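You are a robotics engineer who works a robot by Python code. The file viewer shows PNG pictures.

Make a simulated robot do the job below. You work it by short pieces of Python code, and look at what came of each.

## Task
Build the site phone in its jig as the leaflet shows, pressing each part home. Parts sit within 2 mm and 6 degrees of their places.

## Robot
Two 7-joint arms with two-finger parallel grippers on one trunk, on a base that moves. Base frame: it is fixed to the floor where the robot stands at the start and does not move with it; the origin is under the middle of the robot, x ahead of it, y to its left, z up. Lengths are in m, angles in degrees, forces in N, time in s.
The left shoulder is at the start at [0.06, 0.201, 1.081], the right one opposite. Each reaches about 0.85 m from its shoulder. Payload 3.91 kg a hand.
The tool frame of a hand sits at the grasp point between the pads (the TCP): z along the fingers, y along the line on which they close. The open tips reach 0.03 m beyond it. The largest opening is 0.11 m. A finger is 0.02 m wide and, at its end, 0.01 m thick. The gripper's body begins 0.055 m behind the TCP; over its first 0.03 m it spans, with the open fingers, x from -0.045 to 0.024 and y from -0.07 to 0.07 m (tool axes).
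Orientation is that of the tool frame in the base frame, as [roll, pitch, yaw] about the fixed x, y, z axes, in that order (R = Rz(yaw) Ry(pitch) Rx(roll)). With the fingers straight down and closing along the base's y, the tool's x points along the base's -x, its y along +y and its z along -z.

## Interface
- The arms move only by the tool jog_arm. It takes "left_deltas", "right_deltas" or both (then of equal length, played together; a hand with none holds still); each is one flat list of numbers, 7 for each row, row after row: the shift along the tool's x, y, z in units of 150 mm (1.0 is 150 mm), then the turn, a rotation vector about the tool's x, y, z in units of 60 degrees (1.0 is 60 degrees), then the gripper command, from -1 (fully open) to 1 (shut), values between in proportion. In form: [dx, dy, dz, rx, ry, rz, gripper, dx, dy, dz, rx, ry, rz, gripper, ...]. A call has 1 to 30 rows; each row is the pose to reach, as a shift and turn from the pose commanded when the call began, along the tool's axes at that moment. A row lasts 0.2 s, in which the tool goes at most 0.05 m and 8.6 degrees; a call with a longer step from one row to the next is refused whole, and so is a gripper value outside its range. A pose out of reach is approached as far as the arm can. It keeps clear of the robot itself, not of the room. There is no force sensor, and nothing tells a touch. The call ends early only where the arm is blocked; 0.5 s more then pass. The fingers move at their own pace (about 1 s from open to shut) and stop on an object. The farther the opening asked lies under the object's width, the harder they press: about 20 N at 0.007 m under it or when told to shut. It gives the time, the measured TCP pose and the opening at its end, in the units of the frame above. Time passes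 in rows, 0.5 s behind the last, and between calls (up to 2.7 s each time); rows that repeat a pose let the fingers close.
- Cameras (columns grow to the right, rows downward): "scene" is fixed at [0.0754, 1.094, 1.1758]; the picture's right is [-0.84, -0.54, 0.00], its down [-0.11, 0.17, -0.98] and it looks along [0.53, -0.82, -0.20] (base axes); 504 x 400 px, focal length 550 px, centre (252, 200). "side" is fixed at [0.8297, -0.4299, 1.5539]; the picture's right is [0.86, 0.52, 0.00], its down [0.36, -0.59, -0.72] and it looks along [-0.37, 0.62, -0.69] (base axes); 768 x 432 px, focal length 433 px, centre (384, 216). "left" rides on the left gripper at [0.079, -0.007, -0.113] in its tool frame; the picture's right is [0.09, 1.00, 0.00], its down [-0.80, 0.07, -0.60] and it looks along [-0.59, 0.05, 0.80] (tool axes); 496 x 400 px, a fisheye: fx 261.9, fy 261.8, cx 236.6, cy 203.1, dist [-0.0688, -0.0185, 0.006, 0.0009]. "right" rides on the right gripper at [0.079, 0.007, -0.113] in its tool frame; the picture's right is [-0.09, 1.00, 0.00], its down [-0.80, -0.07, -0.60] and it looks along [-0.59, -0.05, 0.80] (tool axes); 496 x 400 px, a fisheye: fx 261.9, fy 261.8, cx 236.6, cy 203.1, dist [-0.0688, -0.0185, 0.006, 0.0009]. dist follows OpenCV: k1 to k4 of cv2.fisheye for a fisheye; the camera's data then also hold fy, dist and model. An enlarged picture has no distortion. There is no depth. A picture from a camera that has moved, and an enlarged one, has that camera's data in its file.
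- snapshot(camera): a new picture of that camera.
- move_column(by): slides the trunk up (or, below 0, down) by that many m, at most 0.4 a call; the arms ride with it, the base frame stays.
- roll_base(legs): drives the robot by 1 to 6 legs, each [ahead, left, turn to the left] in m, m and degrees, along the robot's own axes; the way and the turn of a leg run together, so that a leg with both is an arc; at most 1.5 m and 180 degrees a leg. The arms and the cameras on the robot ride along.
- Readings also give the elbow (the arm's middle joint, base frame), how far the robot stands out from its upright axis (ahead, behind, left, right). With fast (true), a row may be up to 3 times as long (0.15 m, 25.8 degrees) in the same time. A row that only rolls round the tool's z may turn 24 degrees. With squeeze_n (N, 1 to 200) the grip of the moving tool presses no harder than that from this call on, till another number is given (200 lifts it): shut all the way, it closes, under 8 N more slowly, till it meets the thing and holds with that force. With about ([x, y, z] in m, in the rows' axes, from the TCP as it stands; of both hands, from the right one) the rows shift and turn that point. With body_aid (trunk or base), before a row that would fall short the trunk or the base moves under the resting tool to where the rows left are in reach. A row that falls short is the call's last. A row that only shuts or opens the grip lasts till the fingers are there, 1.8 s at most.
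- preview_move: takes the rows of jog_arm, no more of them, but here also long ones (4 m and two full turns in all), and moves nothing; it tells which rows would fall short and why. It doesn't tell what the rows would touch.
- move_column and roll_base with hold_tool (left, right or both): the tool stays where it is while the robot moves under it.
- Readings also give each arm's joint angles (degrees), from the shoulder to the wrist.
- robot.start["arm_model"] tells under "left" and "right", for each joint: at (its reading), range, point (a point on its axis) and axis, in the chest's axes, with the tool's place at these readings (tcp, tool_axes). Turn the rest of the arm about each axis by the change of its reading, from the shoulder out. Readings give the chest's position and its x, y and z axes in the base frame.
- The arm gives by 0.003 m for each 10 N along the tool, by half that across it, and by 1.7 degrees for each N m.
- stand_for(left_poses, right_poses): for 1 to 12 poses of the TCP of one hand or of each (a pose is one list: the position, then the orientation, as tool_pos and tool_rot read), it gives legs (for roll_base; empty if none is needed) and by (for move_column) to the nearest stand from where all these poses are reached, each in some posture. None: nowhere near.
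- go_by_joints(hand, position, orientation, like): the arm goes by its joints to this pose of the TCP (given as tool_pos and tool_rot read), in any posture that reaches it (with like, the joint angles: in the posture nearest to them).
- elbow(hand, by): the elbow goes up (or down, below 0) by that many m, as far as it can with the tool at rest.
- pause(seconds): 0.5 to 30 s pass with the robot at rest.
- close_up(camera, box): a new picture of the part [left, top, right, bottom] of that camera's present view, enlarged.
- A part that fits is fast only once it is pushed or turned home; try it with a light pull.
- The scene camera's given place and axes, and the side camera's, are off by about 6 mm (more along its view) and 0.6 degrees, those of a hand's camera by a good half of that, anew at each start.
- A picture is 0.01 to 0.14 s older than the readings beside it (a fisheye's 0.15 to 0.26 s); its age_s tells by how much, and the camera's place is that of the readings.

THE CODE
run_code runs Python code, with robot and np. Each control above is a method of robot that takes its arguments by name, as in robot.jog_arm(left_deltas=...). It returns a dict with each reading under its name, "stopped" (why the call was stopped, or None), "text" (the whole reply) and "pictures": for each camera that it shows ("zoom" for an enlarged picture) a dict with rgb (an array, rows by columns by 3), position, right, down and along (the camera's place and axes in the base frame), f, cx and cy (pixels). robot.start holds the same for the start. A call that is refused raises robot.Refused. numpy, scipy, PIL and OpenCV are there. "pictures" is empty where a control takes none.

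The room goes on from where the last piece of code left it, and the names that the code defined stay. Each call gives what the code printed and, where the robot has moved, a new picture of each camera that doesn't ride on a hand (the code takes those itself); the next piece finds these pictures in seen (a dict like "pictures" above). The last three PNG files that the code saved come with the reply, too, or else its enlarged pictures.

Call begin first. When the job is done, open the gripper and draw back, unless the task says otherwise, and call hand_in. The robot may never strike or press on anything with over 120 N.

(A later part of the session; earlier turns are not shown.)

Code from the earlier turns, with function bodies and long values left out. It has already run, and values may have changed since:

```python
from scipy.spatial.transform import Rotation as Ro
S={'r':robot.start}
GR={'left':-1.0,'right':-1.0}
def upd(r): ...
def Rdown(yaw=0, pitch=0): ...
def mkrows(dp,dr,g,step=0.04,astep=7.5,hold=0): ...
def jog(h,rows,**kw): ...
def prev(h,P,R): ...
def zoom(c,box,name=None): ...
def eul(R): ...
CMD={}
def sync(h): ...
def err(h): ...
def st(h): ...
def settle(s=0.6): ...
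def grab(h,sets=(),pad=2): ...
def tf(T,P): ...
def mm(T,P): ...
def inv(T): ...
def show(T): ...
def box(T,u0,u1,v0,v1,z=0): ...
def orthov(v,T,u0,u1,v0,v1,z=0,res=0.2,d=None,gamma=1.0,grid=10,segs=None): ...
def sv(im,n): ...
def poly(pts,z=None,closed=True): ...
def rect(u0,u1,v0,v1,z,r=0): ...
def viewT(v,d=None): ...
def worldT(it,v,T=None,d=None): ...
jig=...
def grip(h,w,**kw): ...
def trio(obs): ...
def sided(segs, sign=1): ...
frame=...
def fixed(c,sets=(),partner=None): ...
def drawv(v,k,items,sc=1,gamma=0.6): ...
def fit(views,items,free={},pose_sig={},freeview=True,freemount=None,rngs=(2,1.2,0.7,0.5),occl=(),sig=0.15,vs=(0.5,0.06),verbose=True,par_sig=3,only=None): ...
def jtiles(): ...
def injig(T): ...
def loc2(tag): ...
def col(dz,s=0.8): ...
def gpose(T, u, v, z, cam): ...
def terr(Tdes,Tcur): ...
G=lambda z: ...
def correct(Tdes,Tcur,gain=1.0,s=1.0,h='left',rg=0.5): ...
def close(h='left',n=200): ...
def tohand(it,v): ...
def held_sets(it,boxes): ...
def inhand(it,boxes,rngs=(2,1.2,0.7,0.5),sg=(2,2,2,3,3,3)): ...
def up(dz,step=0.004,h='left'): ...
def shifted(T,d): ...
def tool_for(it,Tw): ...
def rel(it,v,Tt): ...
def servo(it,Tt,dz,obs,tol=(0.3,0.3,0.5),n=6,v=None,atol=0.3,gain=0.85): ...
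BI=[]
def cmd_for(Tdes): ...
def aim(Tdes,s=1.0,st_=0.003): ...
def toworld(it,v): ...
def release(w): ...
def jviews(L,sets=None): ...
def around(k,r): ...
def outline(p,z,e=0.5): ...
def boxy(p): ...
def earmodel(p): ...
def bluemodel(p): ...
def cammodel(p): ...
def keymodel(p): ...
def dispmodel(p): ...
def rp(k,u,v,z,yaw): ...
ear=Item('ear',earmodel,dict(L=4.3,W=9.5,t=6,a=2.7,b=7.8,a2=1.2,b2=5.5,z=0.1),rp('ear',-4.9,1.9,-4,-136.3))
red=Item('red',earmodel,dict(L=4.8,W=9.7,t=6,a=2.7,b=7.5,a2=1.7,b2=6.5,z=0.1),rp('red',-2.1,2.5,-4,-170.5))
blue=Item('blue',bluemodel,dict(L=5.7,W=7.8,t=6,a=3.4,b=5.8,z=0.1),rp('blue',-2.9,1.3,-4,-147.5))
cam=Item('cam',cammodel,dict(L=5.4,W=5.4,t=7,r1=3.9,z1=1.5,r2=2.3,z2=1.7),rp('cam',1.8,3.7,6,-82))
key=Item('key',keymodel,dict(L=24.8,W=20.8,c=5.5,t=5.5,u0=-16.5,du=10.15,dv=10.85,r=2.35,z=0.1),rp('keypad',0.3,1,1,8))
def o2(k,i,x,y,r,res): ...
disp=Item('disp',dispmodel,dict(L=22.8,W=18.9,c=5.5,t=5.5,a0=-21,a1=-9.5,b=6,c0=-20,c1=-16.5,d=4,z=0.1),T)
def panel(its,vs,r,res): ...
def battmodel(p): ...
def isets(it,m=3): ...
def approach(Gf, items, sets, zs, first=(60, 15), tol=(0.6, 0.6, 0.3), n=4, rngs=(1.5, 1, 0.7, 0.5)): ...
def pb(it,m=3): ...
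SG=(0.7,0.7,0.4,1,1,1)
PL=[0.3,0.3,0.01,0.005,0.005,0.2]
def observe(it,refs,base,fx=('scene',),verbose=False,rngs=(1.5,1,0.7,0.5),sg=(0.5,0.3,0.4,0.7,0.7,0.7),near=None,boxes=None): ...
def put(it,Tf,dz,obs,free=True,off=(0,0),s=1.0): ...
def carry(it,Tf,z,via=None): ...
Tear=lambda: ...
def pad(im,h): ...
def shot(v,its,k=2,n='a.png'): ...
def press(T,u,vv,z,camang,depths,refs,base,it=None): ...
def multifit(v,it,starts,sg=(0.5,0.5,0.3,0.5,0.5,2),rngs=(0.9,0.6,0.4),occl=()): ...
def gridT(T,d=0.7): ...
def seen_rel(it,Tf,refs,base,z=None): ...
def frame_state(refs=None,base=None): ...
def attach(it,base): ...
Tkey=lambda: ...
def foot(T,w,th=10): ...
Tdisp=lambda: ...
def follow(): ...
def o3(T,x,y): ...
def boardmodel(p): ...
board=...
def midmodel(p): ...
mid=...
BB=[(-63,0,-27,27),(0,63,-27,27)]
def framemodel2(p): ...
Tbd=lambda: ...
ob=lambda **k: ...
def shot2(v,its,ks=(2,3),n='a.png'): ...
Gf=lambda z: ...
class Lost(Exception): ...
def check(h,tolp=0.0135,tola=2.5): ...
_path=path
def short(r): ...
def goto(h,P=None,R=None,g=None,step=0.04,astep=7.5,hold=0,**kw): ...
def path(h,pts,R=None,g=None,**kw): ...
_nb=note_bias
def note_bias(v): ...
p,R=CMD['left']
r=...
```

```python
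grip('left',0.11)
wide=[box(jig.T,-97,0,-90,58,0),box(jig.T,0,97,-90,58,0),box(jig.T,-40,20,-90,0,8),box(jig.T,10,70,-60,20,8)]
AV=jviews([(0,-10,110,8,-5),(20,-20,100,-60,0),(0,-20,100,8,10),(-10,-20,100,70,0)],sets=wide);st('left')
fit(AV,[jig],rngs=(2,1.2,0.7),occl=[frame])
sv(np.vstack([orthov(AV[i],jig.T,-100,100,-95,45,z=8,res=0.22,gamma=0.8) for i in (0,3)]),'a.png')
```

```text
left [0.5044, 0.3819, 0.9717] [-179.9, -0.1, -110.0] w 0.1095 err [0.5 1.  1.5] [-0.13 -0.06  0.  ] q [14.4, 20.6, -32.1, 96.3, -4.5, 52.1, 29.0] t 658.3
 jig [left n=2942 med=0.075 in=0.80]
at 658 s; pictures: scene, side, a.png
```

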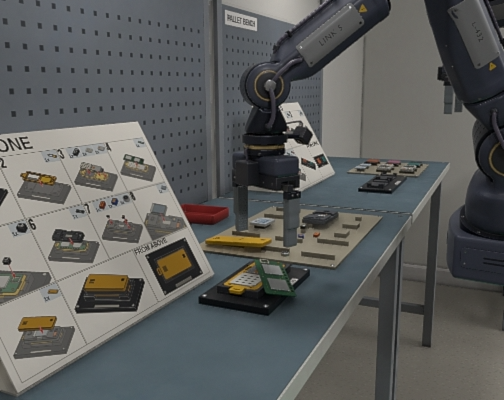

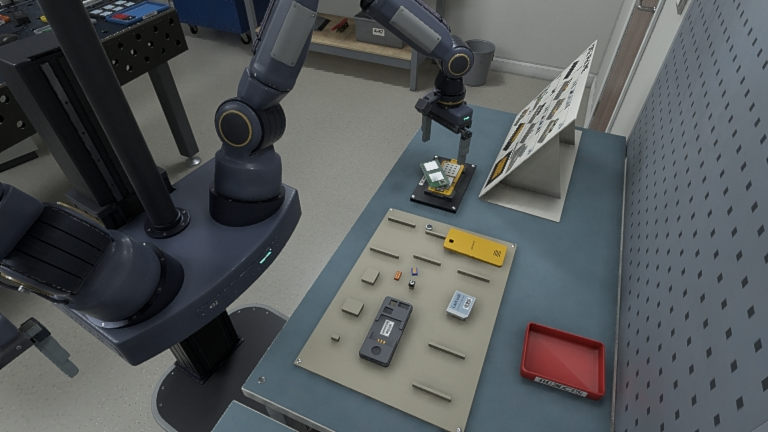

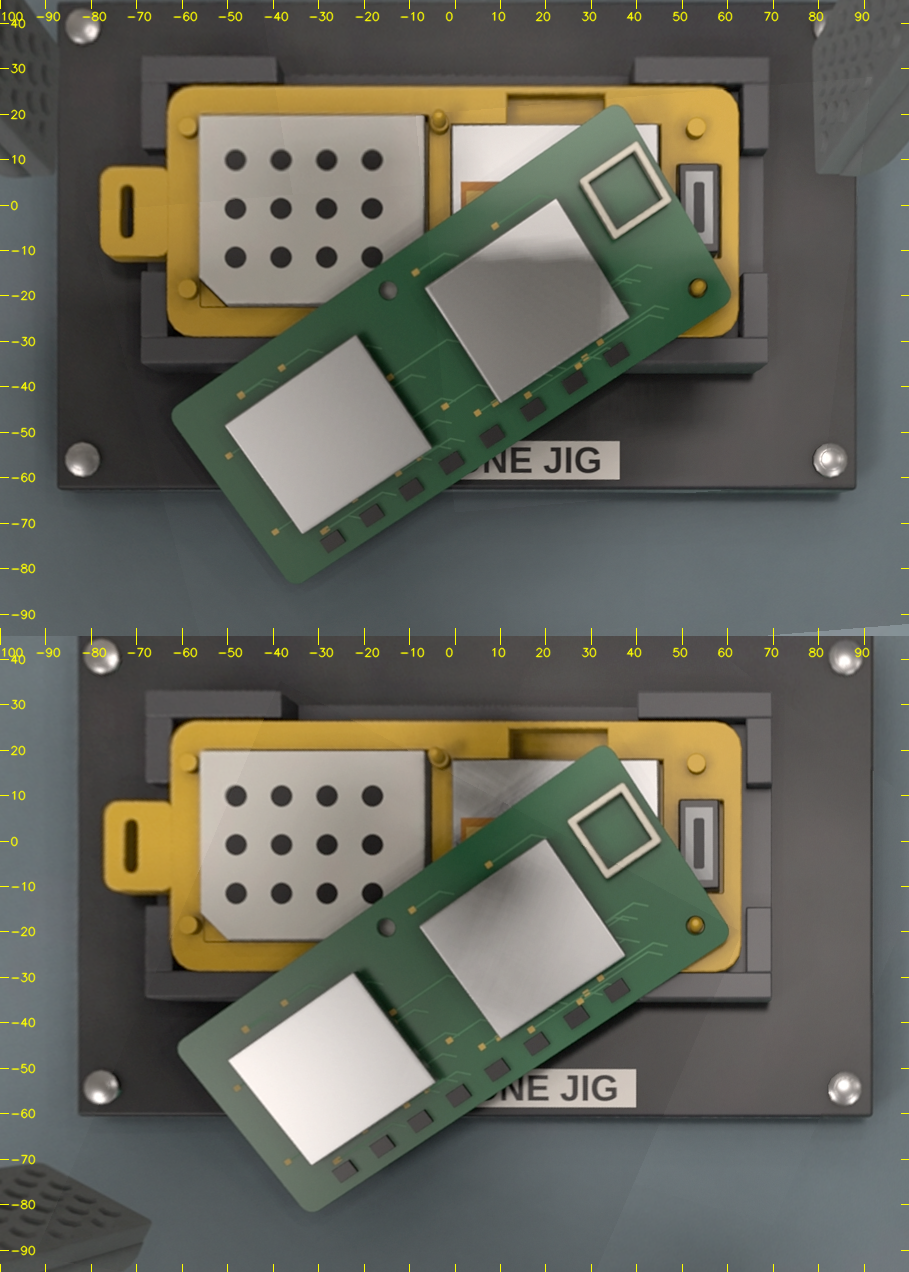

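```python
def o4(i,x,y): return AV[i],mm(jig.T,[-100+x*.22,45-(y%636)*.22,8])
Q=[trio([o4(0,*a),o4(3,*b)]) for a,b in [((388,290),(386,927)),((698,288),(695,925)),((229,455),(237,1088)),((275,532),(288,1162))]]
src=np.array([[-3,18.9,0],[53.7,-17.9,0],[-53.6,9,0],[-55.2,-11,0]])/1000
Q=np.array(Q);Rr,_=Ro.align_vectors(Q-Q.mean(0),src-src.mean(0));board.T=(Q.mean(0)-Rr.apply(src.mean(0)),Rr.as_matrix());print(show(injig(board.T)))
fit(AV,[jig,frame,board],pose_sig={'frame':[0.5,0.5,0.3,0.3,0.3,0.3],'board':[2,2,2,3,3,3]},rngs=(2,1.5,1,0.7,0.5))
print(show(injig(frame.T)),show(injig(board.T)))
print((tf(inv(frame.T),mm(board.T,[[53.7,-17.9,0],[-59,-24,0],[-59,24,0],[59,24,0]]))*1000).round(1))
sv(np.hstack([drawv(AV[0],2,[board]),drawv(AV[0],3,[board])]),'a.png')
```

```text
[0.5039 0.3854 0.8798] [0.02, 0.02]
[0.5137 0.3186 0.8806] [0.03, 0.03]
[0.4638 0.4167 0.8721] [0.05, 0.05]
[0.4481 0.4049 0.8678] [0.01, 0.01]
(array([ -1.56, -33.14,   6.8 ]), array([32.73, -7.26, 10.39]))
 jig [left n=2746 med=0.066 in=0.85]
 frame [left n=810 med=0.047 in=0.96] T=[524.46 374.32 875.14] [-81.99  -0.09   0.02] sd=[0.03 0.04 0.06 0.08 0.11 0.04]
 board [left n=2134 med=0.044 in=0.96] T=[492.11 370.79 876.59] [-49.21  -6.99  10.6 ] sd=[0.02 0.03 0.05 0.1  0.11 0.03]
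(array([-0.61, -0.49,  5.  ]), array([-0.08, -0.08,  0.06])) (array([ -1.66, -33.02,   6.43]), array([32.7 , -7.  , 10.64]))
[[ 53.7 -18.2   4.6]
 [-37.  -83.8 -10. ]
 [-63.5 -44.7  -1.2]
 [ 35.   18.7  12.9]]
at 658 s; pictures: a.png
```

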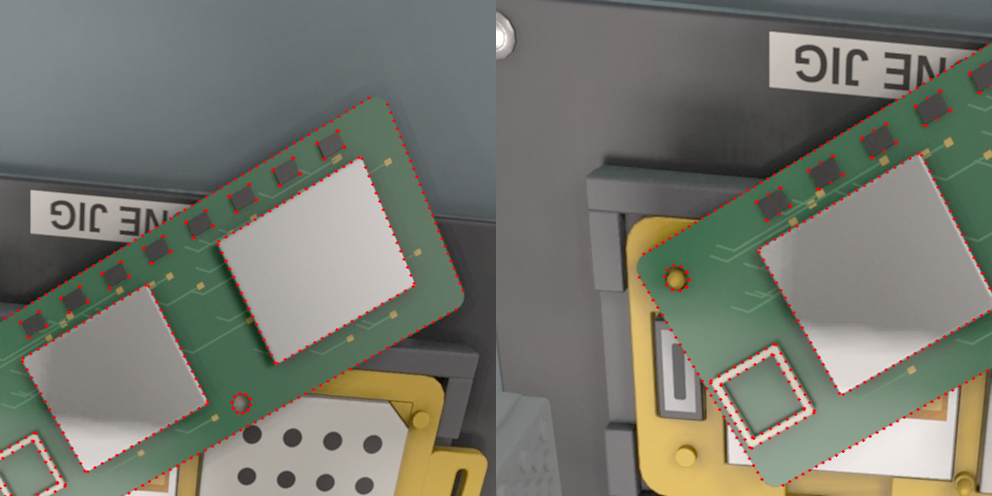

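```python
grip('left',0.042)
Gf=lambda z:gpose(board.T,-31.7,0,z,-90);print(show(Gf(0)))
goto('left',Gf(70)[0],Rdown(41))
sets=[box(board.T,*b) for b in BB]+jtiles()
v=approach(Gf,[board,jig,frame],sets,[9,5,2.5],first=(60,16),tol=(1.2,0.8,0.8),n=2)
for k in range(4):
    aim(Gf(0.7));v=grab('left',sets);fit([v],[board,jig,frame],rngs=(1.5,1,0.7,0.5),verbose=False,vs=(0.6,0.06));note_bias(v)
    e,a=terr(Gf(0),viewT(v));print(e.round(2),a.round(2))
    if e[2]>-1.0 and abs(e[1])<0.7: break
    if np.linalg.norm(cmd_for(Gf(0.7))[0]-CMD['left'][0])<0.0007: goto('left',mm(CMD['left'],[0,0,-1.5]))
sv(np.hstack([drawv(v,0,[board]),drawv(v,1,[board])]),'a.png')
```

```text
(array([465.02, 393.72, 902.05]), array([-137.9 ,   10.52, -172.89]))
 board [left n=451 med=0.050 in=0.87]
 jig [left n=418 med=0.069 in=0.87]
 frame [left n=110 med=0.037 in=0.99]
  to go [  0.71   0.36 -14.67] [ 0.28 -0.12 -0.08] d [0.6 0.1 0.1] bias [-1.  -0.2  1. ]
  to go [-0.69 -0.87 -6.45] [ 0.27 -0.1  -0.07] d [0.4 0.4 0.6] bias [ 0.1 -0.4  1.1]
  to go [-1.15 -0.82 -2.57] [-0.25 -0.13  0.  ] d [0.3 0.9 0.7] bias [ 0.9 -0.2  1.4]
  to go [-0.3  -0.54  0.78] [-0.21 -0.14 -0.  ] d [ 0.9 -0.5  0.8] bias [ 0.7 -0.5  0.5]
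[-0.35 -0.91 -0.14] [-0.25 -0.13  0.02]
[-0.48 -0.4  -0.2 ] [ 0.24  0.   -0.07]
at 673 s; pictures: scene, side, a.png
```

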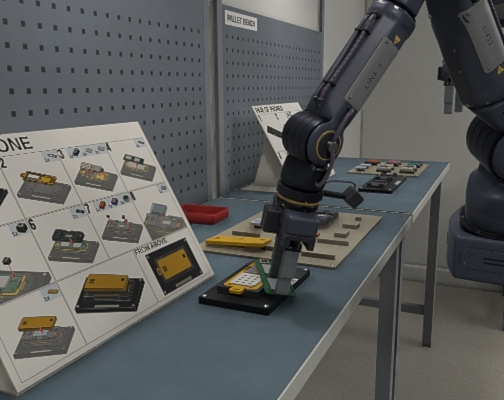

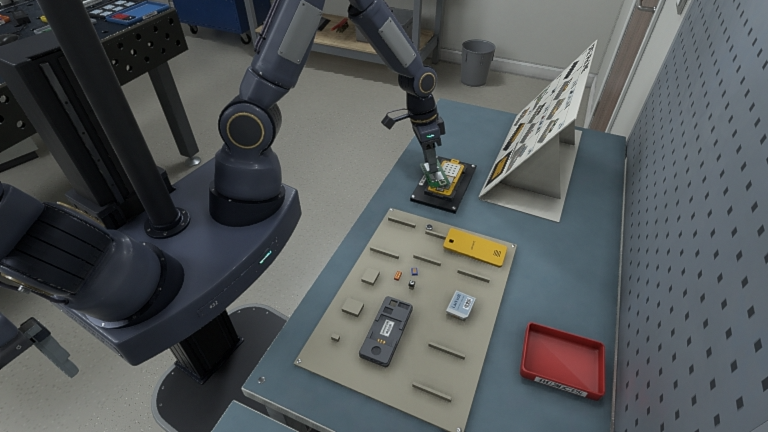

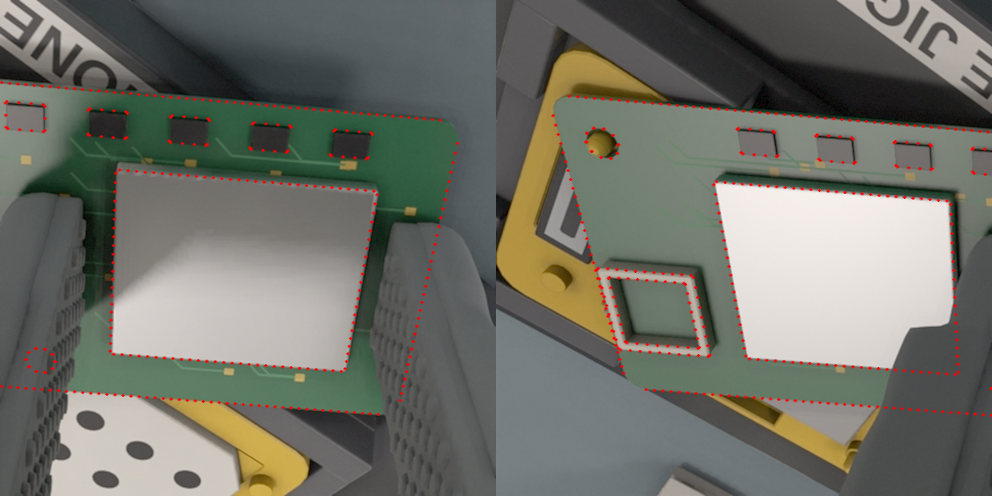

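```python
tohand(board,v);print(show(board.T));close()
v=inhand(board,BB,sg=(1,1,1,1.5,1.5,1.5))
assert v.w>0.03
up(3,0.001);v=frame_state([board])
up(9,0.002);v=frame_state([board]);v=inhand(board,BB,sg=(1,1,1,1.5,1.5,1.5))
z=zoom('scene',[190,245,320,325],'a.png')
```

```text
(array([  0.51, -31.3 ,  30.38]), array([ -89.93,   -0.24, -180.  ]))
width 0.0349
 board [left n=440 med=0.041 in=0.93] T=[  0.22 -32.03  30.85] [ -89.95   -0.19 -179.88] sd=[0.07 0.04 0.13 0.13 0.15 0.07]
   tip in part [-32.03   0.2    0.7 ] w 0.0349
  frame in jig [-0.3  -0.19  4.87] [0.04 0.03 0.26] tip [-28.28 -49.53   5.63] w 0.0349
  frame in jig [-0.33 -0.23  4.9 ] [ 0.01 -0.02  0.26] tip [-27.73 -50.26  14.59] w 0.0349
 board [left n=441 med=0.045 in=0.91] T=[  0.2  -32.08  30.92] [ -89.98   -0.23 -179.92] sd=[0.07 0.05 0.13 0.14 0.15 0.08]
   tip in part [-32.08   0.19   0.74] w 0.0349
at 679 s; pictures: scene, side, a.png
```

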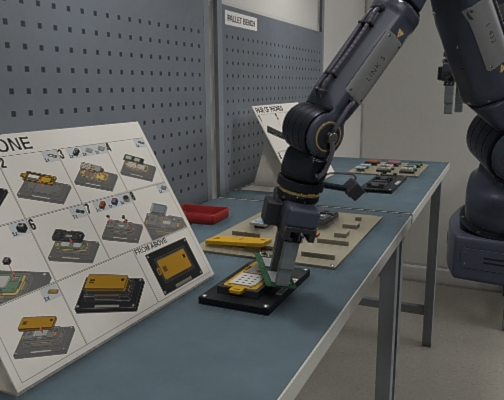

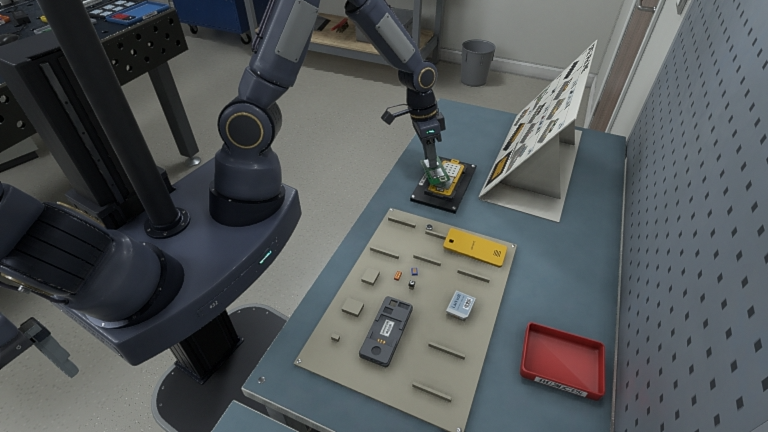

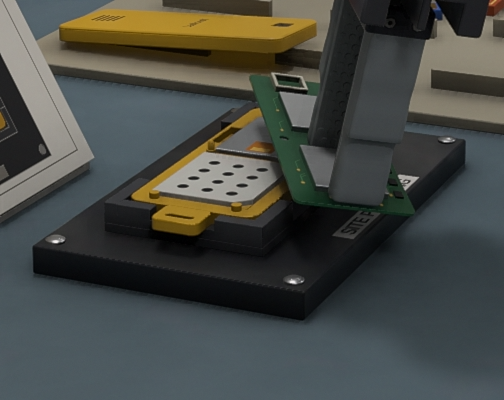

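```python
up(30,0.008)
goto('left',*tool_for(board,shifted(Tbd(),[0,-10,55])),step=0.015,astep=4)
goto('left',*tool_for(board,shifted(Tbd(),[0,45,55])),step=0.015);settle(1)
v=grab('left',jtiles()+[isets(i,5) for i in(ear,key,disp)]);v.vs=(1,0.06)
fit([v],[jig,frame],rngs=(2,1.2),occl=[board],verbose=False);fit([v],[jig,frame],pose_sig={'frame':PL},rngs=(0.7,0.5),occl=[board])
follow()
fs_=[fixed(c,[isets(i,6) for i in(ear,key,disp)],partner=v) for c in('scene','side')]
for it,Tf in((ear,Tear),(key,Tkey),(disp,Tdisp)):
    multifit(v,it,gridT(shifted(Tf(),[0,0,0.2]),0.5),occl=[board])
    fit([v]+fs_,[it],pose_sig={it.name:[0.5,0.5,1,2,2,2]},freeview=False,rngs=(0.7,0.5),occl=[board],verbose=False);print(it.name,*[x.round(2) for x in rel(it,v,Tf())])
f=fixed('scene',[box(frame.T,-60,65,-28,28,0)])
sv(np.hstack([orthov(v,frame.T,-80,70,-35,35,z=2,res=0.175,gamma=0.8,grid=0),f.tiles[0]['rgb']]),'a.png')
```

```text
jig [left n=765 med=0.052 in=0.93]
 frame [left n=294 med=0.043 in=0.98] T=[524.63 374.3  875.14] [-81.87  -0.09   0.02] sd=[0.03 0.05 0.01 0.   0.   0.04]
ear [-0.1   0.11 -0.16] [-0.01  0.53 -0.16]
key [-0.18 -0.31  0.08] [0.08 0.06 0.13]
disp [-0.03 -0.26  0.02] [-0.08  0.22  0.13]
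at 685 s; pictures: scene, side, a.png
```

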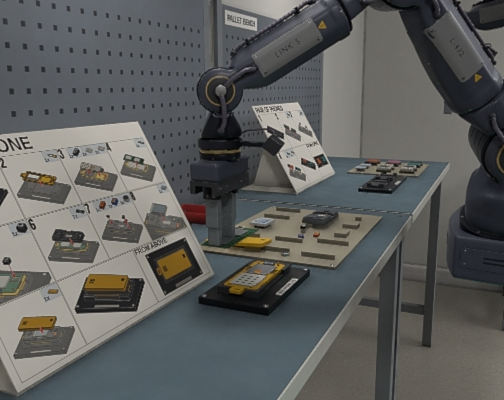

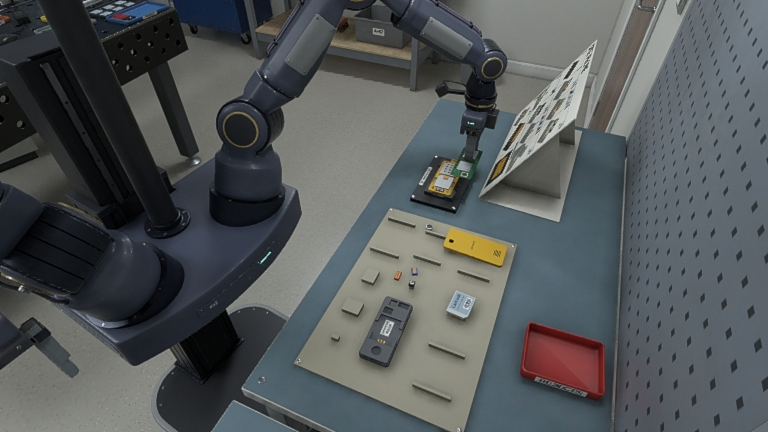

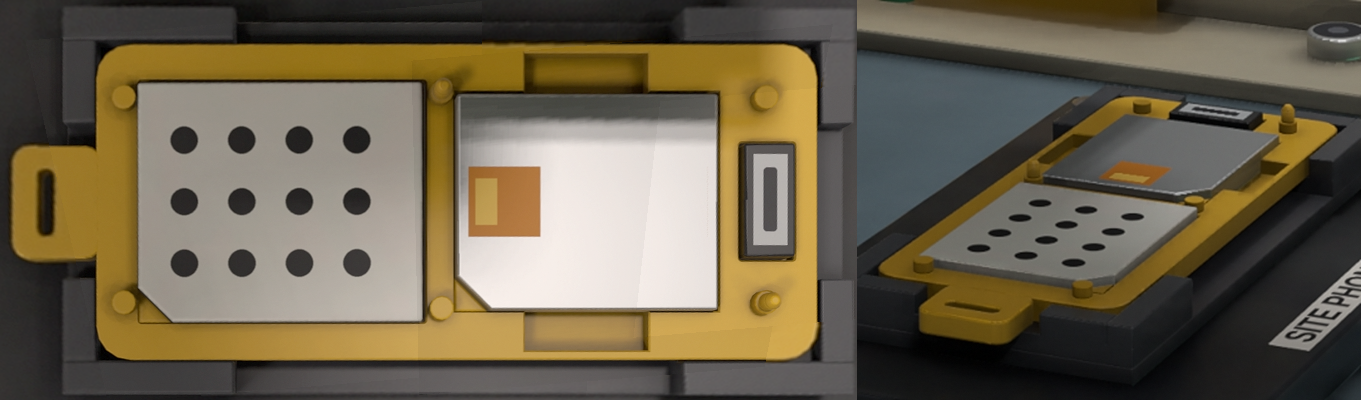

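```python
Tbd=lambda:shifted(frame.T,[0,0,3.7])
goto('left',*tool_for(board,shifted(Tbd(),[0,0,50])),step=0.015);goto('left',*tool_for(board,shifted(Tbd(),[0,0,15])),step=0.01);settle(1);BI.clear()
ob=lambda **k:observe(board,[jig,frame],frame,**{'fx':('side','scene'),'boxes':BB,**k})
v=ob(verbose=True);print(rel(board,v,Tbd()));note_bias(v)
for dz in (12,9.5,7.5,6): v=put(board,Tbd,dz,ob)
e,a=rel(board,v,Tbd())
if np.abs(e[:2]).max()<0.9: v=put(board,Tbd,2.5,ob,free=False)
shot2(v,[board])
```

```text
jig [left n=597 med=0.046 in=0.97]
 frame [left n=173 med=0.013 in=0.99] T=[524.74 374.17 875.14] [-81.89  -0.09   0.02] sd=[0.03 0.08 0.01 0.   0.   0.05]
 board [left n=439 med=0.074 in=0.86] [side n=431 med=0.067 in=0.79] [scene n=344 med=0.128 in=0.74] T=[  0.15 -32.08  30.95] [ -89.99   -0.25 -179.67] sd=[0.04 0.04 0.07 0.05 0.09 0.04]
(array([ 0.4213, -0.138 , 16.1705]), array([ 0.4683, -0.204 , -0.0571]))
  aim 12.0 part [-0.3   0.54 11.69] [ 0.21  0.24 -0.03] | hand [  0.14 -32.1   31.05] [ -89.99   -0.19 -179.67] bias [ 0.56 -0.15  1.04]
  aim 9.5 part [ 0.35 -0.22  9.63] [-0.36  0.06 -0.05] | hand [  0.14 -32.12  31.05] [ -89.97   -0.21 -179.71] bias [ 0.16 -0.74  1.21]
  aim 7.5 part [-0.35  0.32  7.33] [ 0.3  -0.21 -0.13] | hand [  0.11 -32.12  31.02] [ -89.92   -0.25 -179.67] bias [ 0.46 -0.08  0.76]
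  aim 6.0 part [-0.12  0.41  6.43] [ 0.3  -0.21 -0.16] | hand [  0.09 -32.14  31.01] [ -89.91   -0.27 -179.68] bias [ 0.73 -0.18  1.32]
  aim 2.5 part [0.31 0.57 1.75] [ 0.29 -0.27 -0.11] | hand [  0.08 -32.12  31.09] [ -89.91   -0.18 -179.71] bias [ 1.16 -0.51  0.31]
at 697 s; pictures: scene, side, a.png
```

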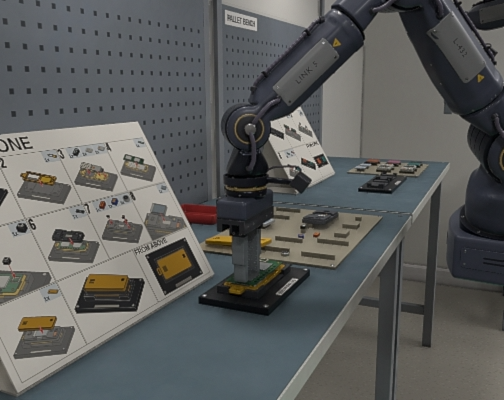

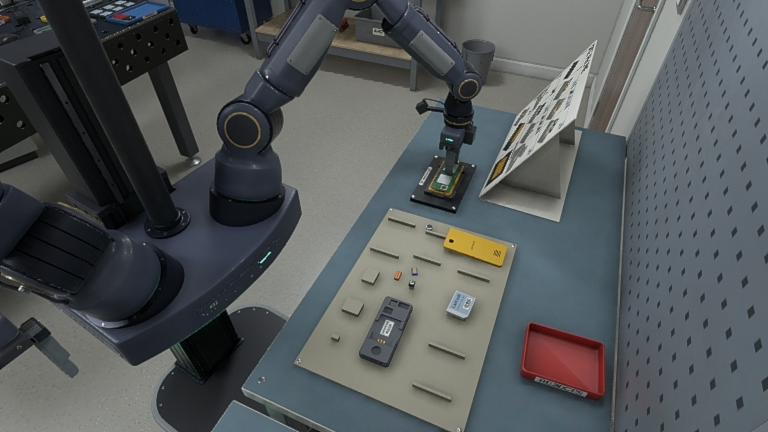

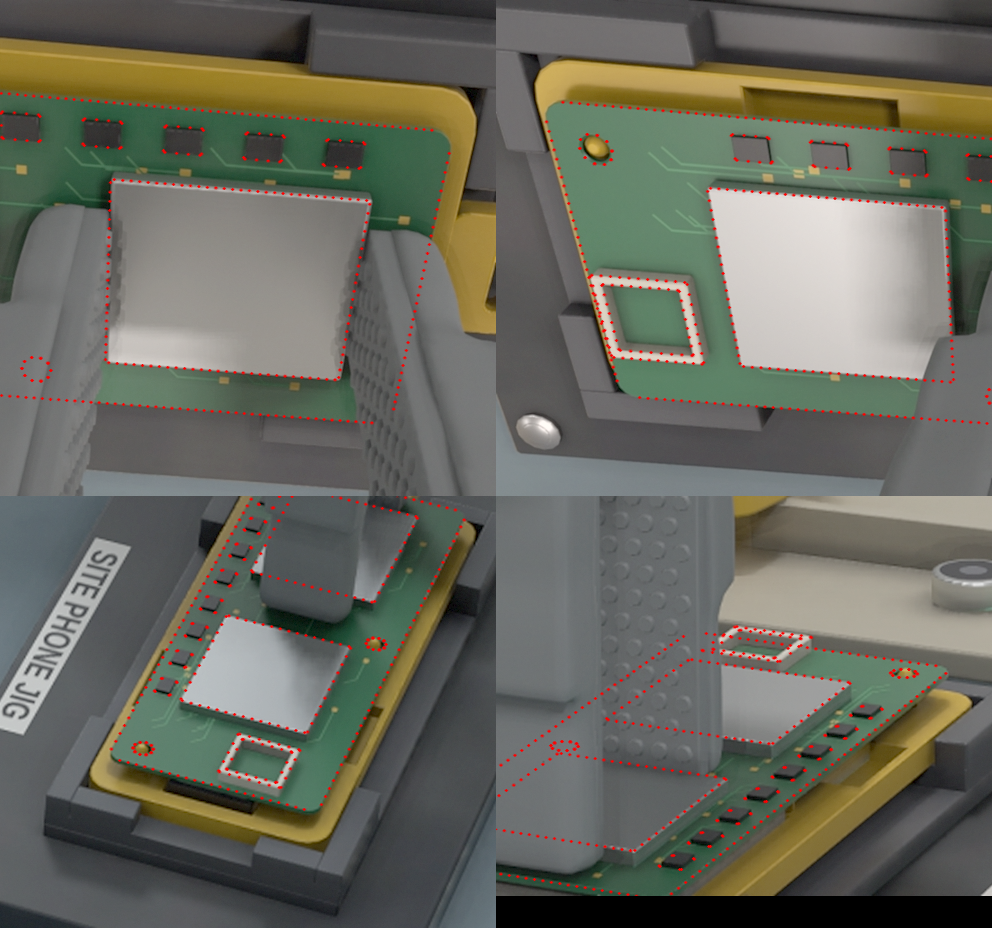

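```python
for dz in (-0.8,-4.5,-0.5): v=put(board,Tbd,dz,ob,free=False)
toworld(board,v);release(0.042);up(9,0.003);grip('left',0)
v=press(Tbd(),21,0,2.7,-90,[-6,-3,2,5,-7],[jig,frame],frame)
up(50,0.02);grip('left',0.08);settle()
v=grab('left',jtiles()+[box(Tbd(),*b) for b in BB]);fit([v],[jig],rngs=(2,1.2,0.7),occl=[frame],verbose=False)
fit([v],[jig,frame,board],pose_sig={'frame':PL,'board':[1,1,0.3,0.3,0.3,1]},rngs=(1,0.7,0.5));print(rel(board,v,Tbd()))
f=fixed('scene',[box(frame.T,-60,65,-28,28,0)])
sv(np.hstack([orthov(v,frame.T,-80,70,-35,35,z=3.7,res=0.175,gamma=0.8,grid=0),f.tiles[0]['rgb']]),'a.png')
```

```text
aim -0.8 part [ 0.46  0.54 -0.04] [0.2  0.01 0.01] | hand [  0.12 -32.13  31.  ] [ -90.01    0.01 -179.55] bias [ 1.23 -0.69  1.87]
  aim -4.5 part [ 0.46  0.57 -0.1 ] [ 0.19 -0.01  0.  ] | hand [  0.13 -32.15  30.76] [ -90.04    0.14 -179.62] bias [ 1.09 -0.69  5.31]
  aim -0.5 part [ 0.4   0.55 -0.04] [ 0.13  0.   -0.01] | hand [  0.13 -32.16  30.78] [ -90.03    0.09 -179.66] bias [ 1.08 -0.68  1.53]
  press aim 8.7 tip [20.05 -0.26  9.24] force ~2 N
  press aim 5.7 tip [21.34 -0.35  6.37] force ~2 N
  press aim 0.7 tip [21.21 -0.41  2.67] force ~7 N
  press aim -2.3 tip [21.2  -0.41  2.6 ] force ~16 N
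  press aim 9.7 tip [21.31 -0.09  9.7 ] force ~-0 N
 jig [left n=779 med=0.046 in=0.89]
 frame [left n=268 med=0.031 in=1.00] T=[525.1  374.33 875.14] [-81.94  -0.09   0.02] sd=[0.03 0.05 0.01 0.   0.   0.05]
 board [left n=513 med=0.046 in=0.96] T=[525.45 373.92 879.22] [-81.9    0.06   0.21] sd=[0.05 0.05 0.11 0.14 0.15 0.06]
(array([0.4626, 0.2877, 0.3809]), array([0.1842, 0.1548, 0.0402]))
at 723 s; pictures: scene, side, a.png
```

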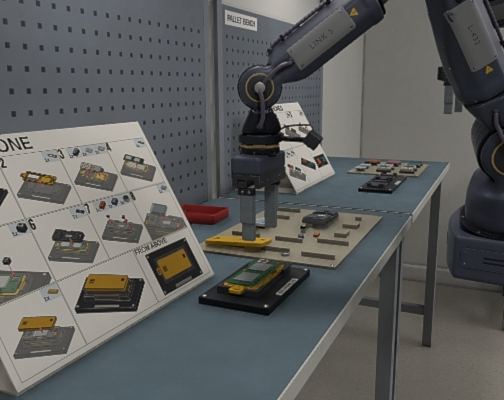

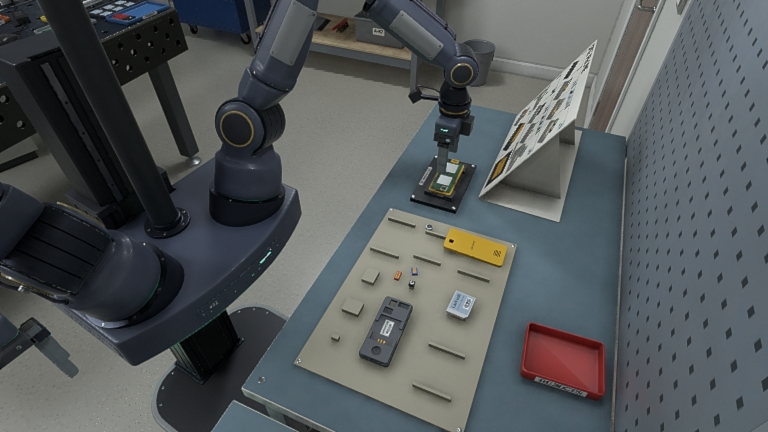

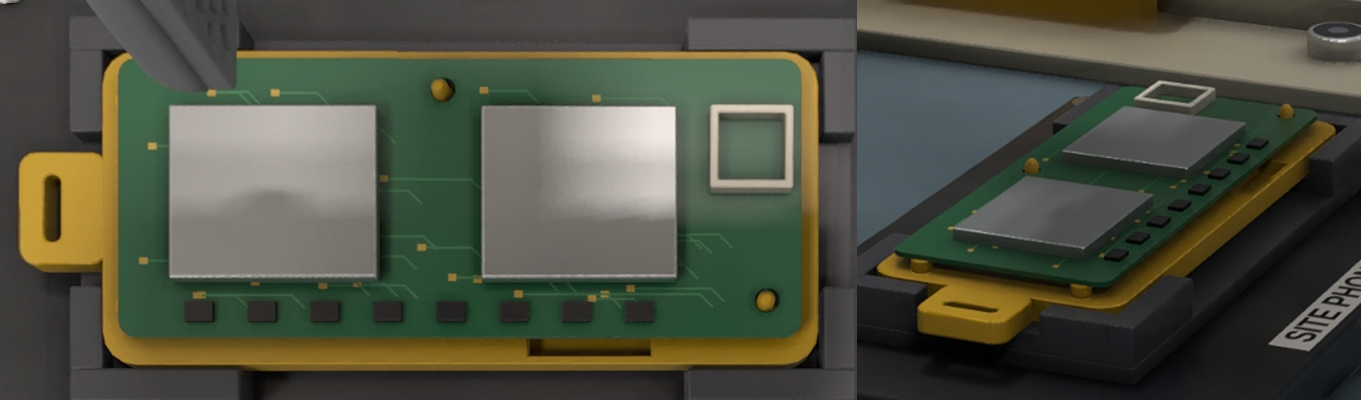

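```python
def framemodel3(p):
    s=rect(-p.L,p.L,-p.W,p.W,-p.e,6)[:3]+poly([(-p.L,-22),(-p.L,-11.5)],-p.e,False)+poly([(-p.L,22),(-p.L,11.5)],-p.e,False)
    s+=sided(poly([(-38,-p.W),(38,-p.W)],-p.t,False))+sided(poly([(38,p.W),(-38,p.W)],-p.t,False))
    s+=rect(p.tu,-60,-p.tv,p.tv,p.tz,2.5)[3:]+poly([(-75,p.tv),(-65,p.tv)],p.tz,False)+poly([(-75,-p.tv),(-65,-p.tv)],p.tz,False)
    return s
frame.model=framemodel3;board.occ=([-60,-24.5,-1.6],[60,24.5,0])
goto('left',[0.55,0.2,0.98],Rdown(-40));grip('left',0.021)
Gf=lambda z:gpose(cam.T,0,0,z,180)
goto('left',[0.608,0.045,0.97],Gf(0)[1]);st('left')
refs=[cam,red,blue,mid]
v=approach(Gf,refs,[isets(i) for i in refs[:3]]+[box(mid.T,20,66,-30,30)],[7,3,-2.8],first=(50,16),tol=(0.8,0.5,0.4))
sv(drawv(v,0,[cam],1.5),'a.png')
```

```text
left [0.6071, 0.0455, 0.9713] [179.6, -0.2, 98.3] w 0.0207 err [-0.9  0.5  1.3] [ 0.26 -0.37 -0.07] q [-7.4, 31.7, 3.1, 100.4, -26.9, 54.4, -54.6] t 727.8
 cam [left n=60 med=0.036 in=0.88]
 red [left n=81 med=0.017 in=0.99]
 blue [left n=61 med=0.018 in=0.92]
 mid [left n=57 med=0.080 in=0.72]
  to go [  0.06  -0.69 -20.68] [-0.41 -0.02 -0.05] d [ 0.7  0.  -0.1] bias [-0.7 -0.   1.9]
  to go [ -1.37   1.4  -10.7 ] [ 0.17 -0.14 -0.02] d [ 0.1 -0.5  0.5] bias [ 0.9 -1.2  2.8]
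  to go [-0.07  0.13 -6.05] [ 0.2  -0.22 -0.01] d [ 0.2 -0.3 -0.3] bias [ 0.2 -0.7  2.6]
  to go [-0.42 -0.09 -0.14] [ 0.18 -0.15 -0.04] d [ 0.4 -0.4  1.3] bias [ 0.1 -1.1  2.5]
at 737 s; pictures: scene, side, a.png
```

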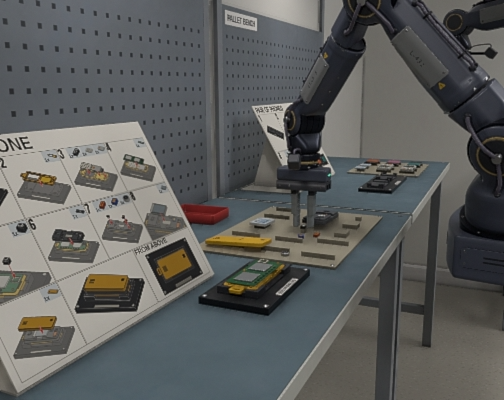

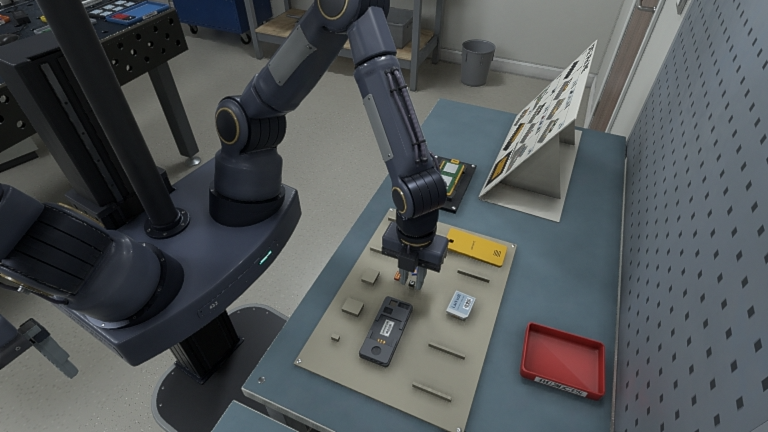

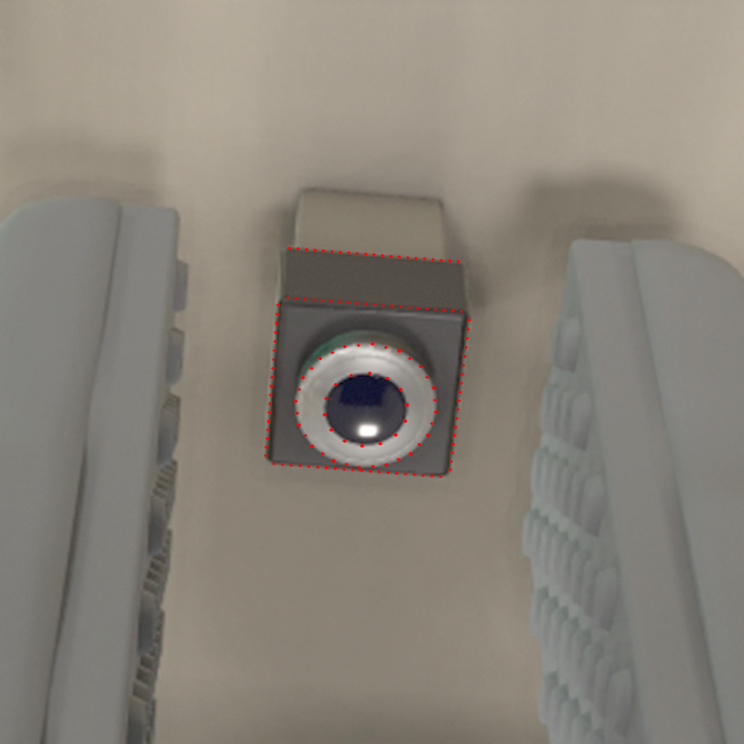

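```python
CAMW=cam.T
tohand(cam,v);print(show(cam.T));close()
cam.T=(cam.T[0]*[1,0,1]+[0,-0.0002,0],cam.T[1])
v=inhand(cam,pb(cam),rngs=(1,0.7,0.5,0.3),sg=SG)
assert 0.009<v.w<0.0115
up(8,0.002);v=inhand(cam,pb(cam),rngs=(1,0.7,0.5,0.3),sg=SG)
Tcam=lambda:shifted(board.T,[board.par['cu'],board.par['cv'],6.5])
carry(cam,Tcam,14)
def observe(it,refs,bases,fx=('scene',),verbose=False,rngs=(1.5,1,0.7,0.5),sg=(0.5,0.3,0.4,0.7,0.7,0.7),near=None,boxes=None):
    if not isinstance(bases,list): bases=[bases]
    hs=held_sets(it,boxes or pb(it,6)) if it.hand else []
    v=grab('left',jtiles()+hs+list(near or []));v.vs=(1,0.06);vs=[v]
    ps={b.name:PL for b in bases};ps[it.name]=sg
    its=refs+([it] if it not in refs else [])
    fit(vs,refs,rngs=(2,1.2),verbose=False,occl=[it])
    fit(vs,its,pose_sig=ps,rngs=rngs[1:],verbose=verbose and not fx)
    if fx:
        for c in fx:
            f=fixed(c,[box(worldT(it,v),*b) for b in (boxes or pb(it,8))],partner=v);f.vs=(0.05,0.003);vs.append(f)
        fit(vs,its,pose_sig=ps,rngs=(0.6,0.4),verbose=verbose,only=lambda a,b:a is v or b is it)
    v.others=vs[1:];return v
ob=lambda **k:observe(cam,[jig,frame,board],[frame,board],**{'fx':('side','scene'),'near':[box(board.T,0,62,-26,26)],**k})
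v=ob(verbose=True);print(rel(cam,v,Tcam()));v=ob(verbose=True);print(rel(cam,v,Tcam()));note_bias(v)
shot(v,[cam,board])
```

```text
(array([ 0.42,  0.09, 27.39]), array([-179.96,   -0.15, -179.82]))
width 0.0101
 cam [left n=54 med=0.029 in=0.89] T=[ 0.31 -0.22 27.38] [ 179.98    0.22 -179.93] sd=[0.21 0.09 0.37 0.94 0.79 0.9 ]
   tip in part [ 0.3   0.22 -2.67] w 0.0101
 cam [left n=54 med=0.020 in=0.91] T=[ 0.3  -0.22 27.4 ] [179.95   0.49 179.97] sd=[0.21 0.09 0.37 0.94 0.78 0.9 ]
   tip in part [ 0.28  0.22 -2.65] w 0.0101
 jig [left n=677 med=0.041 in=0.88]
 frame [left n=180 med=0.021 in=1.00] T=[525.1  374.21 875.14] [-81.82  -0.09   0.02] sd=[0.04 0.08 0.01 0.   0.   0.04]
 board [left n=476 med=0.044 in=0.94] T=[525.55 373.89 879.22] [-81.88   0.06   0.21] sd=[0.03 0.05 0.01 0.   0.   0.04]
 cam [left n=54 med=0.037 in=0.87] [side n=29 med=0.222 in=0.45] [scene n=28 med=0.267 in=0.43] T=[ 0.2  -0.2  27.58] [179.95   0.41 179.98] sd=[0.09 0.07 0.13 0.66 0.58 0.66]
(array([ 1.9718,  1.2491, 15.7393]), array([ 0.3555, -0.2204, -0.2398]))
 jig [left n=677 med=0.041 in=0.87]
 frame [left n=180 med=0.020 in=1.00] T=[525.1  374.21 875.14] [-81.81  -0.09   0.02] sd=[0.04 0.08 0.01 0.   0.   0.04]
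 board [left n=476 med=0.043 in=0.94] T=[525.56 373.89 879.22] [-81.88   0.06   0.21] sd=[0.03 0.05 0.01 0.   0.   0.04]
 cam [left n=54 med=0.039 in=0.85] [side n=29 med=0.166 in=0.69] [scene n=28 med=0.204 in=0.50] T=[ 0.13 -0.18 27.73] [179.93   0.33 180.  ] sd=[0.09 0.07 0.12 0.65 0.59 0.66]
(array([ 2.0471,  1.2728, 15.5859]), array([ 0.3636, -0.1443, -0.2246]))
at 748 s; pictures: scene, side, a.png
```

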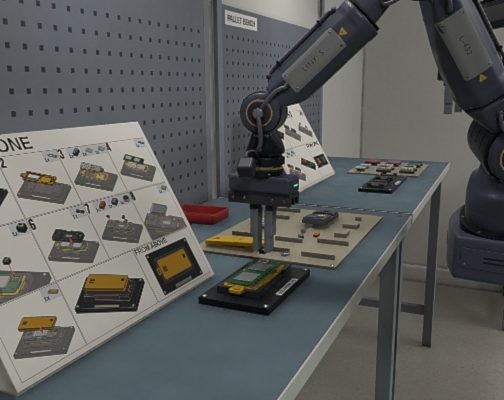

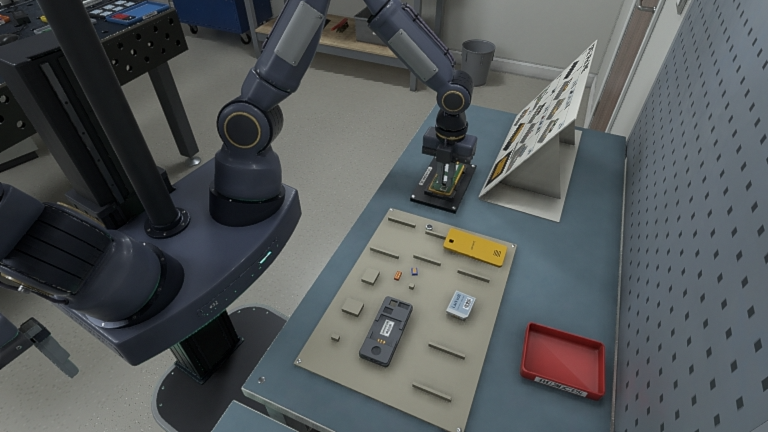

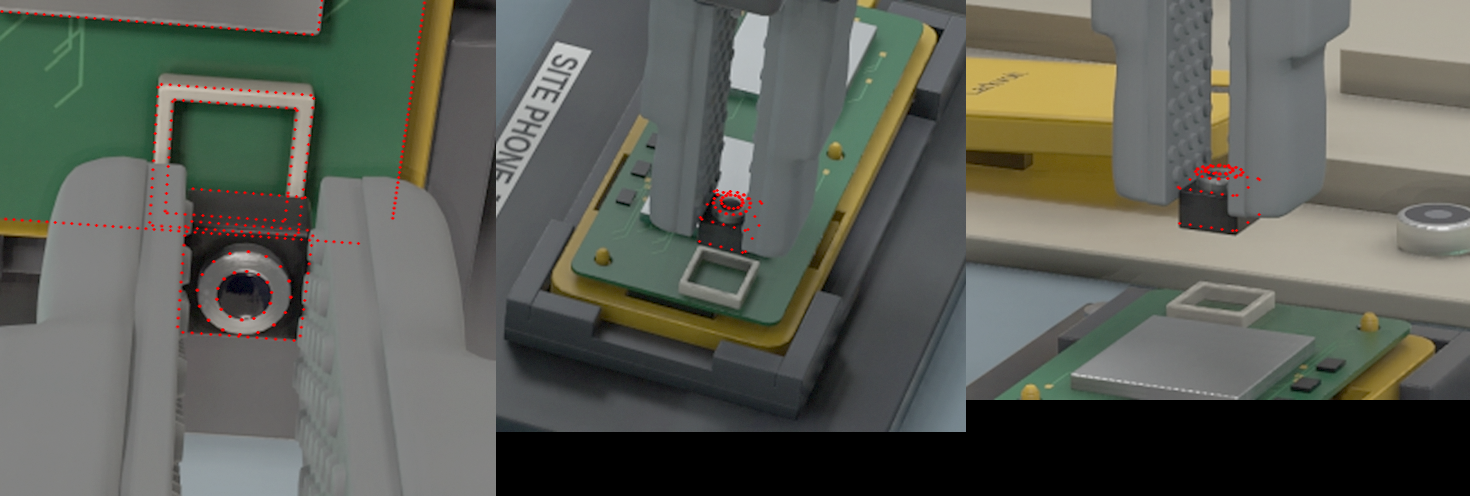

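```python
fs_=[fixed(c,[box(board.T,0,62,-26,26),box(board.T,-62,0,-26,26),box(worldT(cam,v),-12,12,-12,12,-3)],partner=v) for c in('side','scene')]
for f in fs_: f.vs=(0.05,0.003)
fit([v]+fs_,[jig,frame,board,cam],free={'cam':['t','z1','z2']},pose_sig={'frame':PL,'board':[0.5,0.5,0.5,0.2,0.2,0.3],'cam':SG},rngs=(0.8,0.6,0.4,0.4),only=lambda a,b:a is v or b in(board,cam),par_sig=0.5)
print(rel(board,v,Tbd()),rel(cam,v,Tcam()))
Tcam=lambda:shifted(board.T,[board.par['cu'],board.par['cv'],cam.par['t']+0.15])
for dz in (10,7,5.3,4): v=put(cam,Tcam,dz,ob)
shot(v,[cam,board])
```

```text
jig [left n=677 med=0.045 in=0.89]
 frame [left n=180 med=0.018 in=1.00] T=[525.09 374.19 875.14] [-81.82  -0.09   0.02] sd=[0.04 0.09 0.01 0.   0.   0.04]
 board [left n=476 med=0.071 in=0.90] [side n=203 med=0.065 in=0.81] [scene n=520 med=0.050 in=0.85] T=[525.51 373.84 878.82] [-81.88  -0.06   0.18] sd=[0.03 0.05 0.05 0.03 0.06 0.03]
 cam [left n=54 med=0.056 in=0.83] [side n=47 med=0.051 in=0.87] [scene n=34 med=0.071 in=0.82] T=[-0.19 -0.16 28.27] [179.95   0.53 179.94] sd=[0.07 0.06 0.12 0.73 0.67 0.84] {'t': 6.36, 'z1': 1.95, 'z2': 2.28}
(array([ 0.4076,  0.366 , -0.0116]), array([ 0.1569,  0.0337, -0.0642])) (array([ 2.3719,  1.3131, 15.2709]), array([ 0.3439, -0.2238, -0.2465]))
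  aim 10.0 part [-0.19 -1.22  9.16] [-0.09  0.29  0.18] | hand [-0.22 -0.21 28.35] [180.     0.49 179.84] bias [ 0.51 -1.63  1.16]
  aim 7.0 part [-0.36  0.08  7.16] [-0.24  0.48  0.21] | hand [-0.17 -0.23 28.29] [179.96   0.31 179.71] bias [ 1.14 -1.33  1.65]
  aim 5.3 part [0.23 0.12 4.63] [-0.12 -0.02  0.25] | hand [-0.21 -0.23 28.37] [179.94   0.33 179.62] bias [ 1.22 -1.71  0.99]
  aim 4.0 part [-0.01 -0.19  3.19] [-0.24  0.06 -0.24] | hand [-0.23 -0.21 28.38] [179.94   0.23 179.57] bias [ 0.89 -1.6   0.63]
at 754 s; pictures: scene, side, a.png
```

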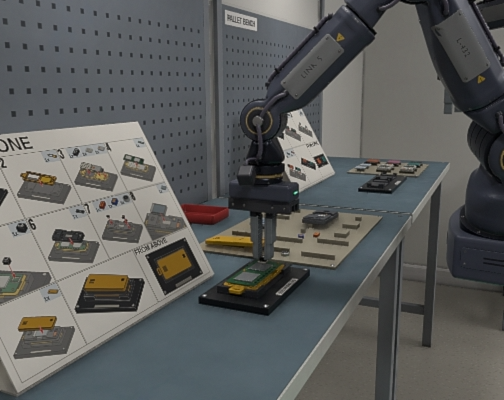

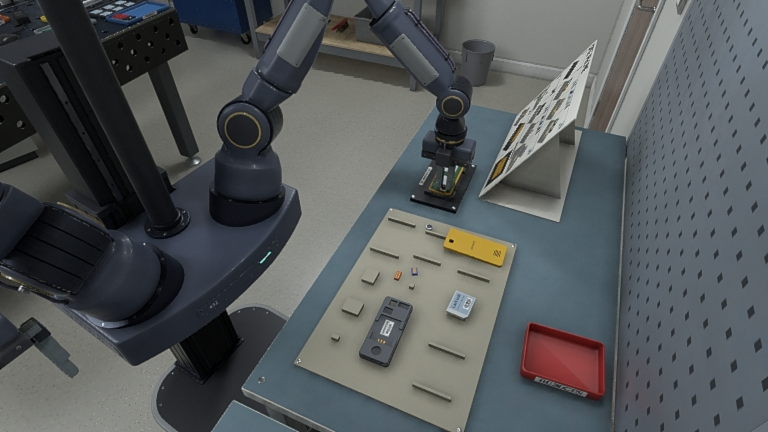

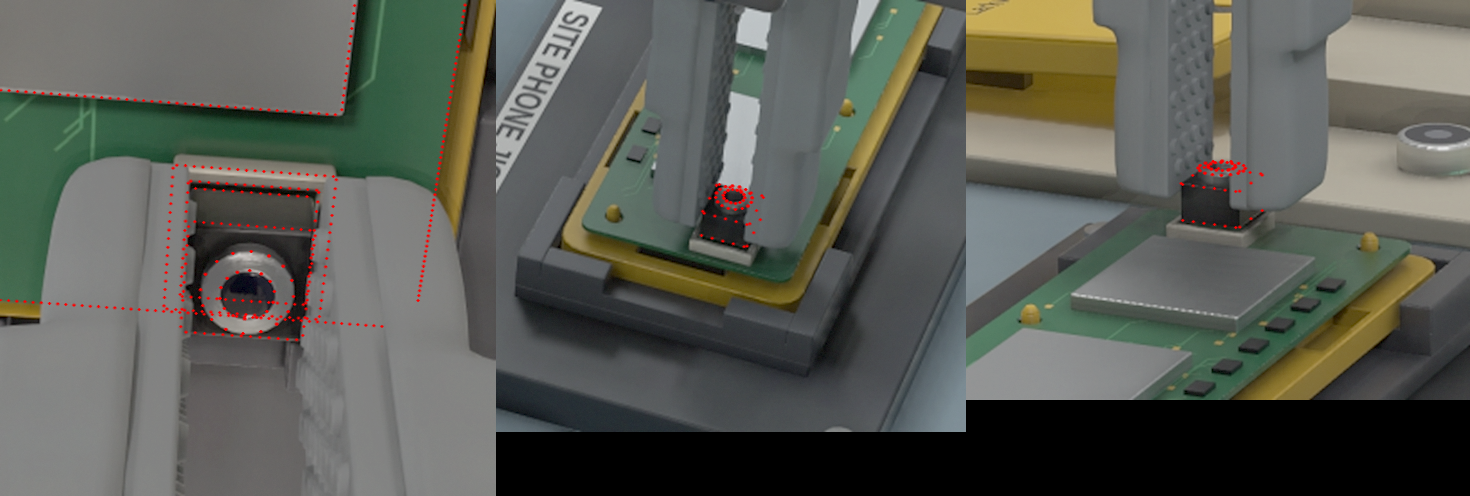

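```python
v=put(cam,Tcam,1.6,ob,free=False)
e,a=rel(cam,v,Tcam())
if e[2]<2.0:
    for dz in (0,-2): v=put(cam,Tcam,dz,ob,free=False)
shot(v,[cam,board])
```

```text
aim 1.6 part [0.   0.24 1.45] [-0.23 -0.23 -0.28] | hand [-0.28 -0.2  28.41] [179.93   0.51 179.56] bias [ 1.2  -0.56  1.14]
  aim 0.0 part [-0.26 -0.07 -0.15] [-0.21 -0.41 -0.24] | hand [-0.23 -0.2  28.35] [179.92   0.68 179.58] bias [ 0.87 -1.41  1.06]
  aim -2.0 part [-0.08  0.04 -0.18] [-0.16 -0.8  -0.33] | hand [-0.28 -0.19 28.34] [179.91   1.03 179.64] bias [ 1.17 -1.46  3.07]
at 759 s; pictures: scene, side, a.png
```

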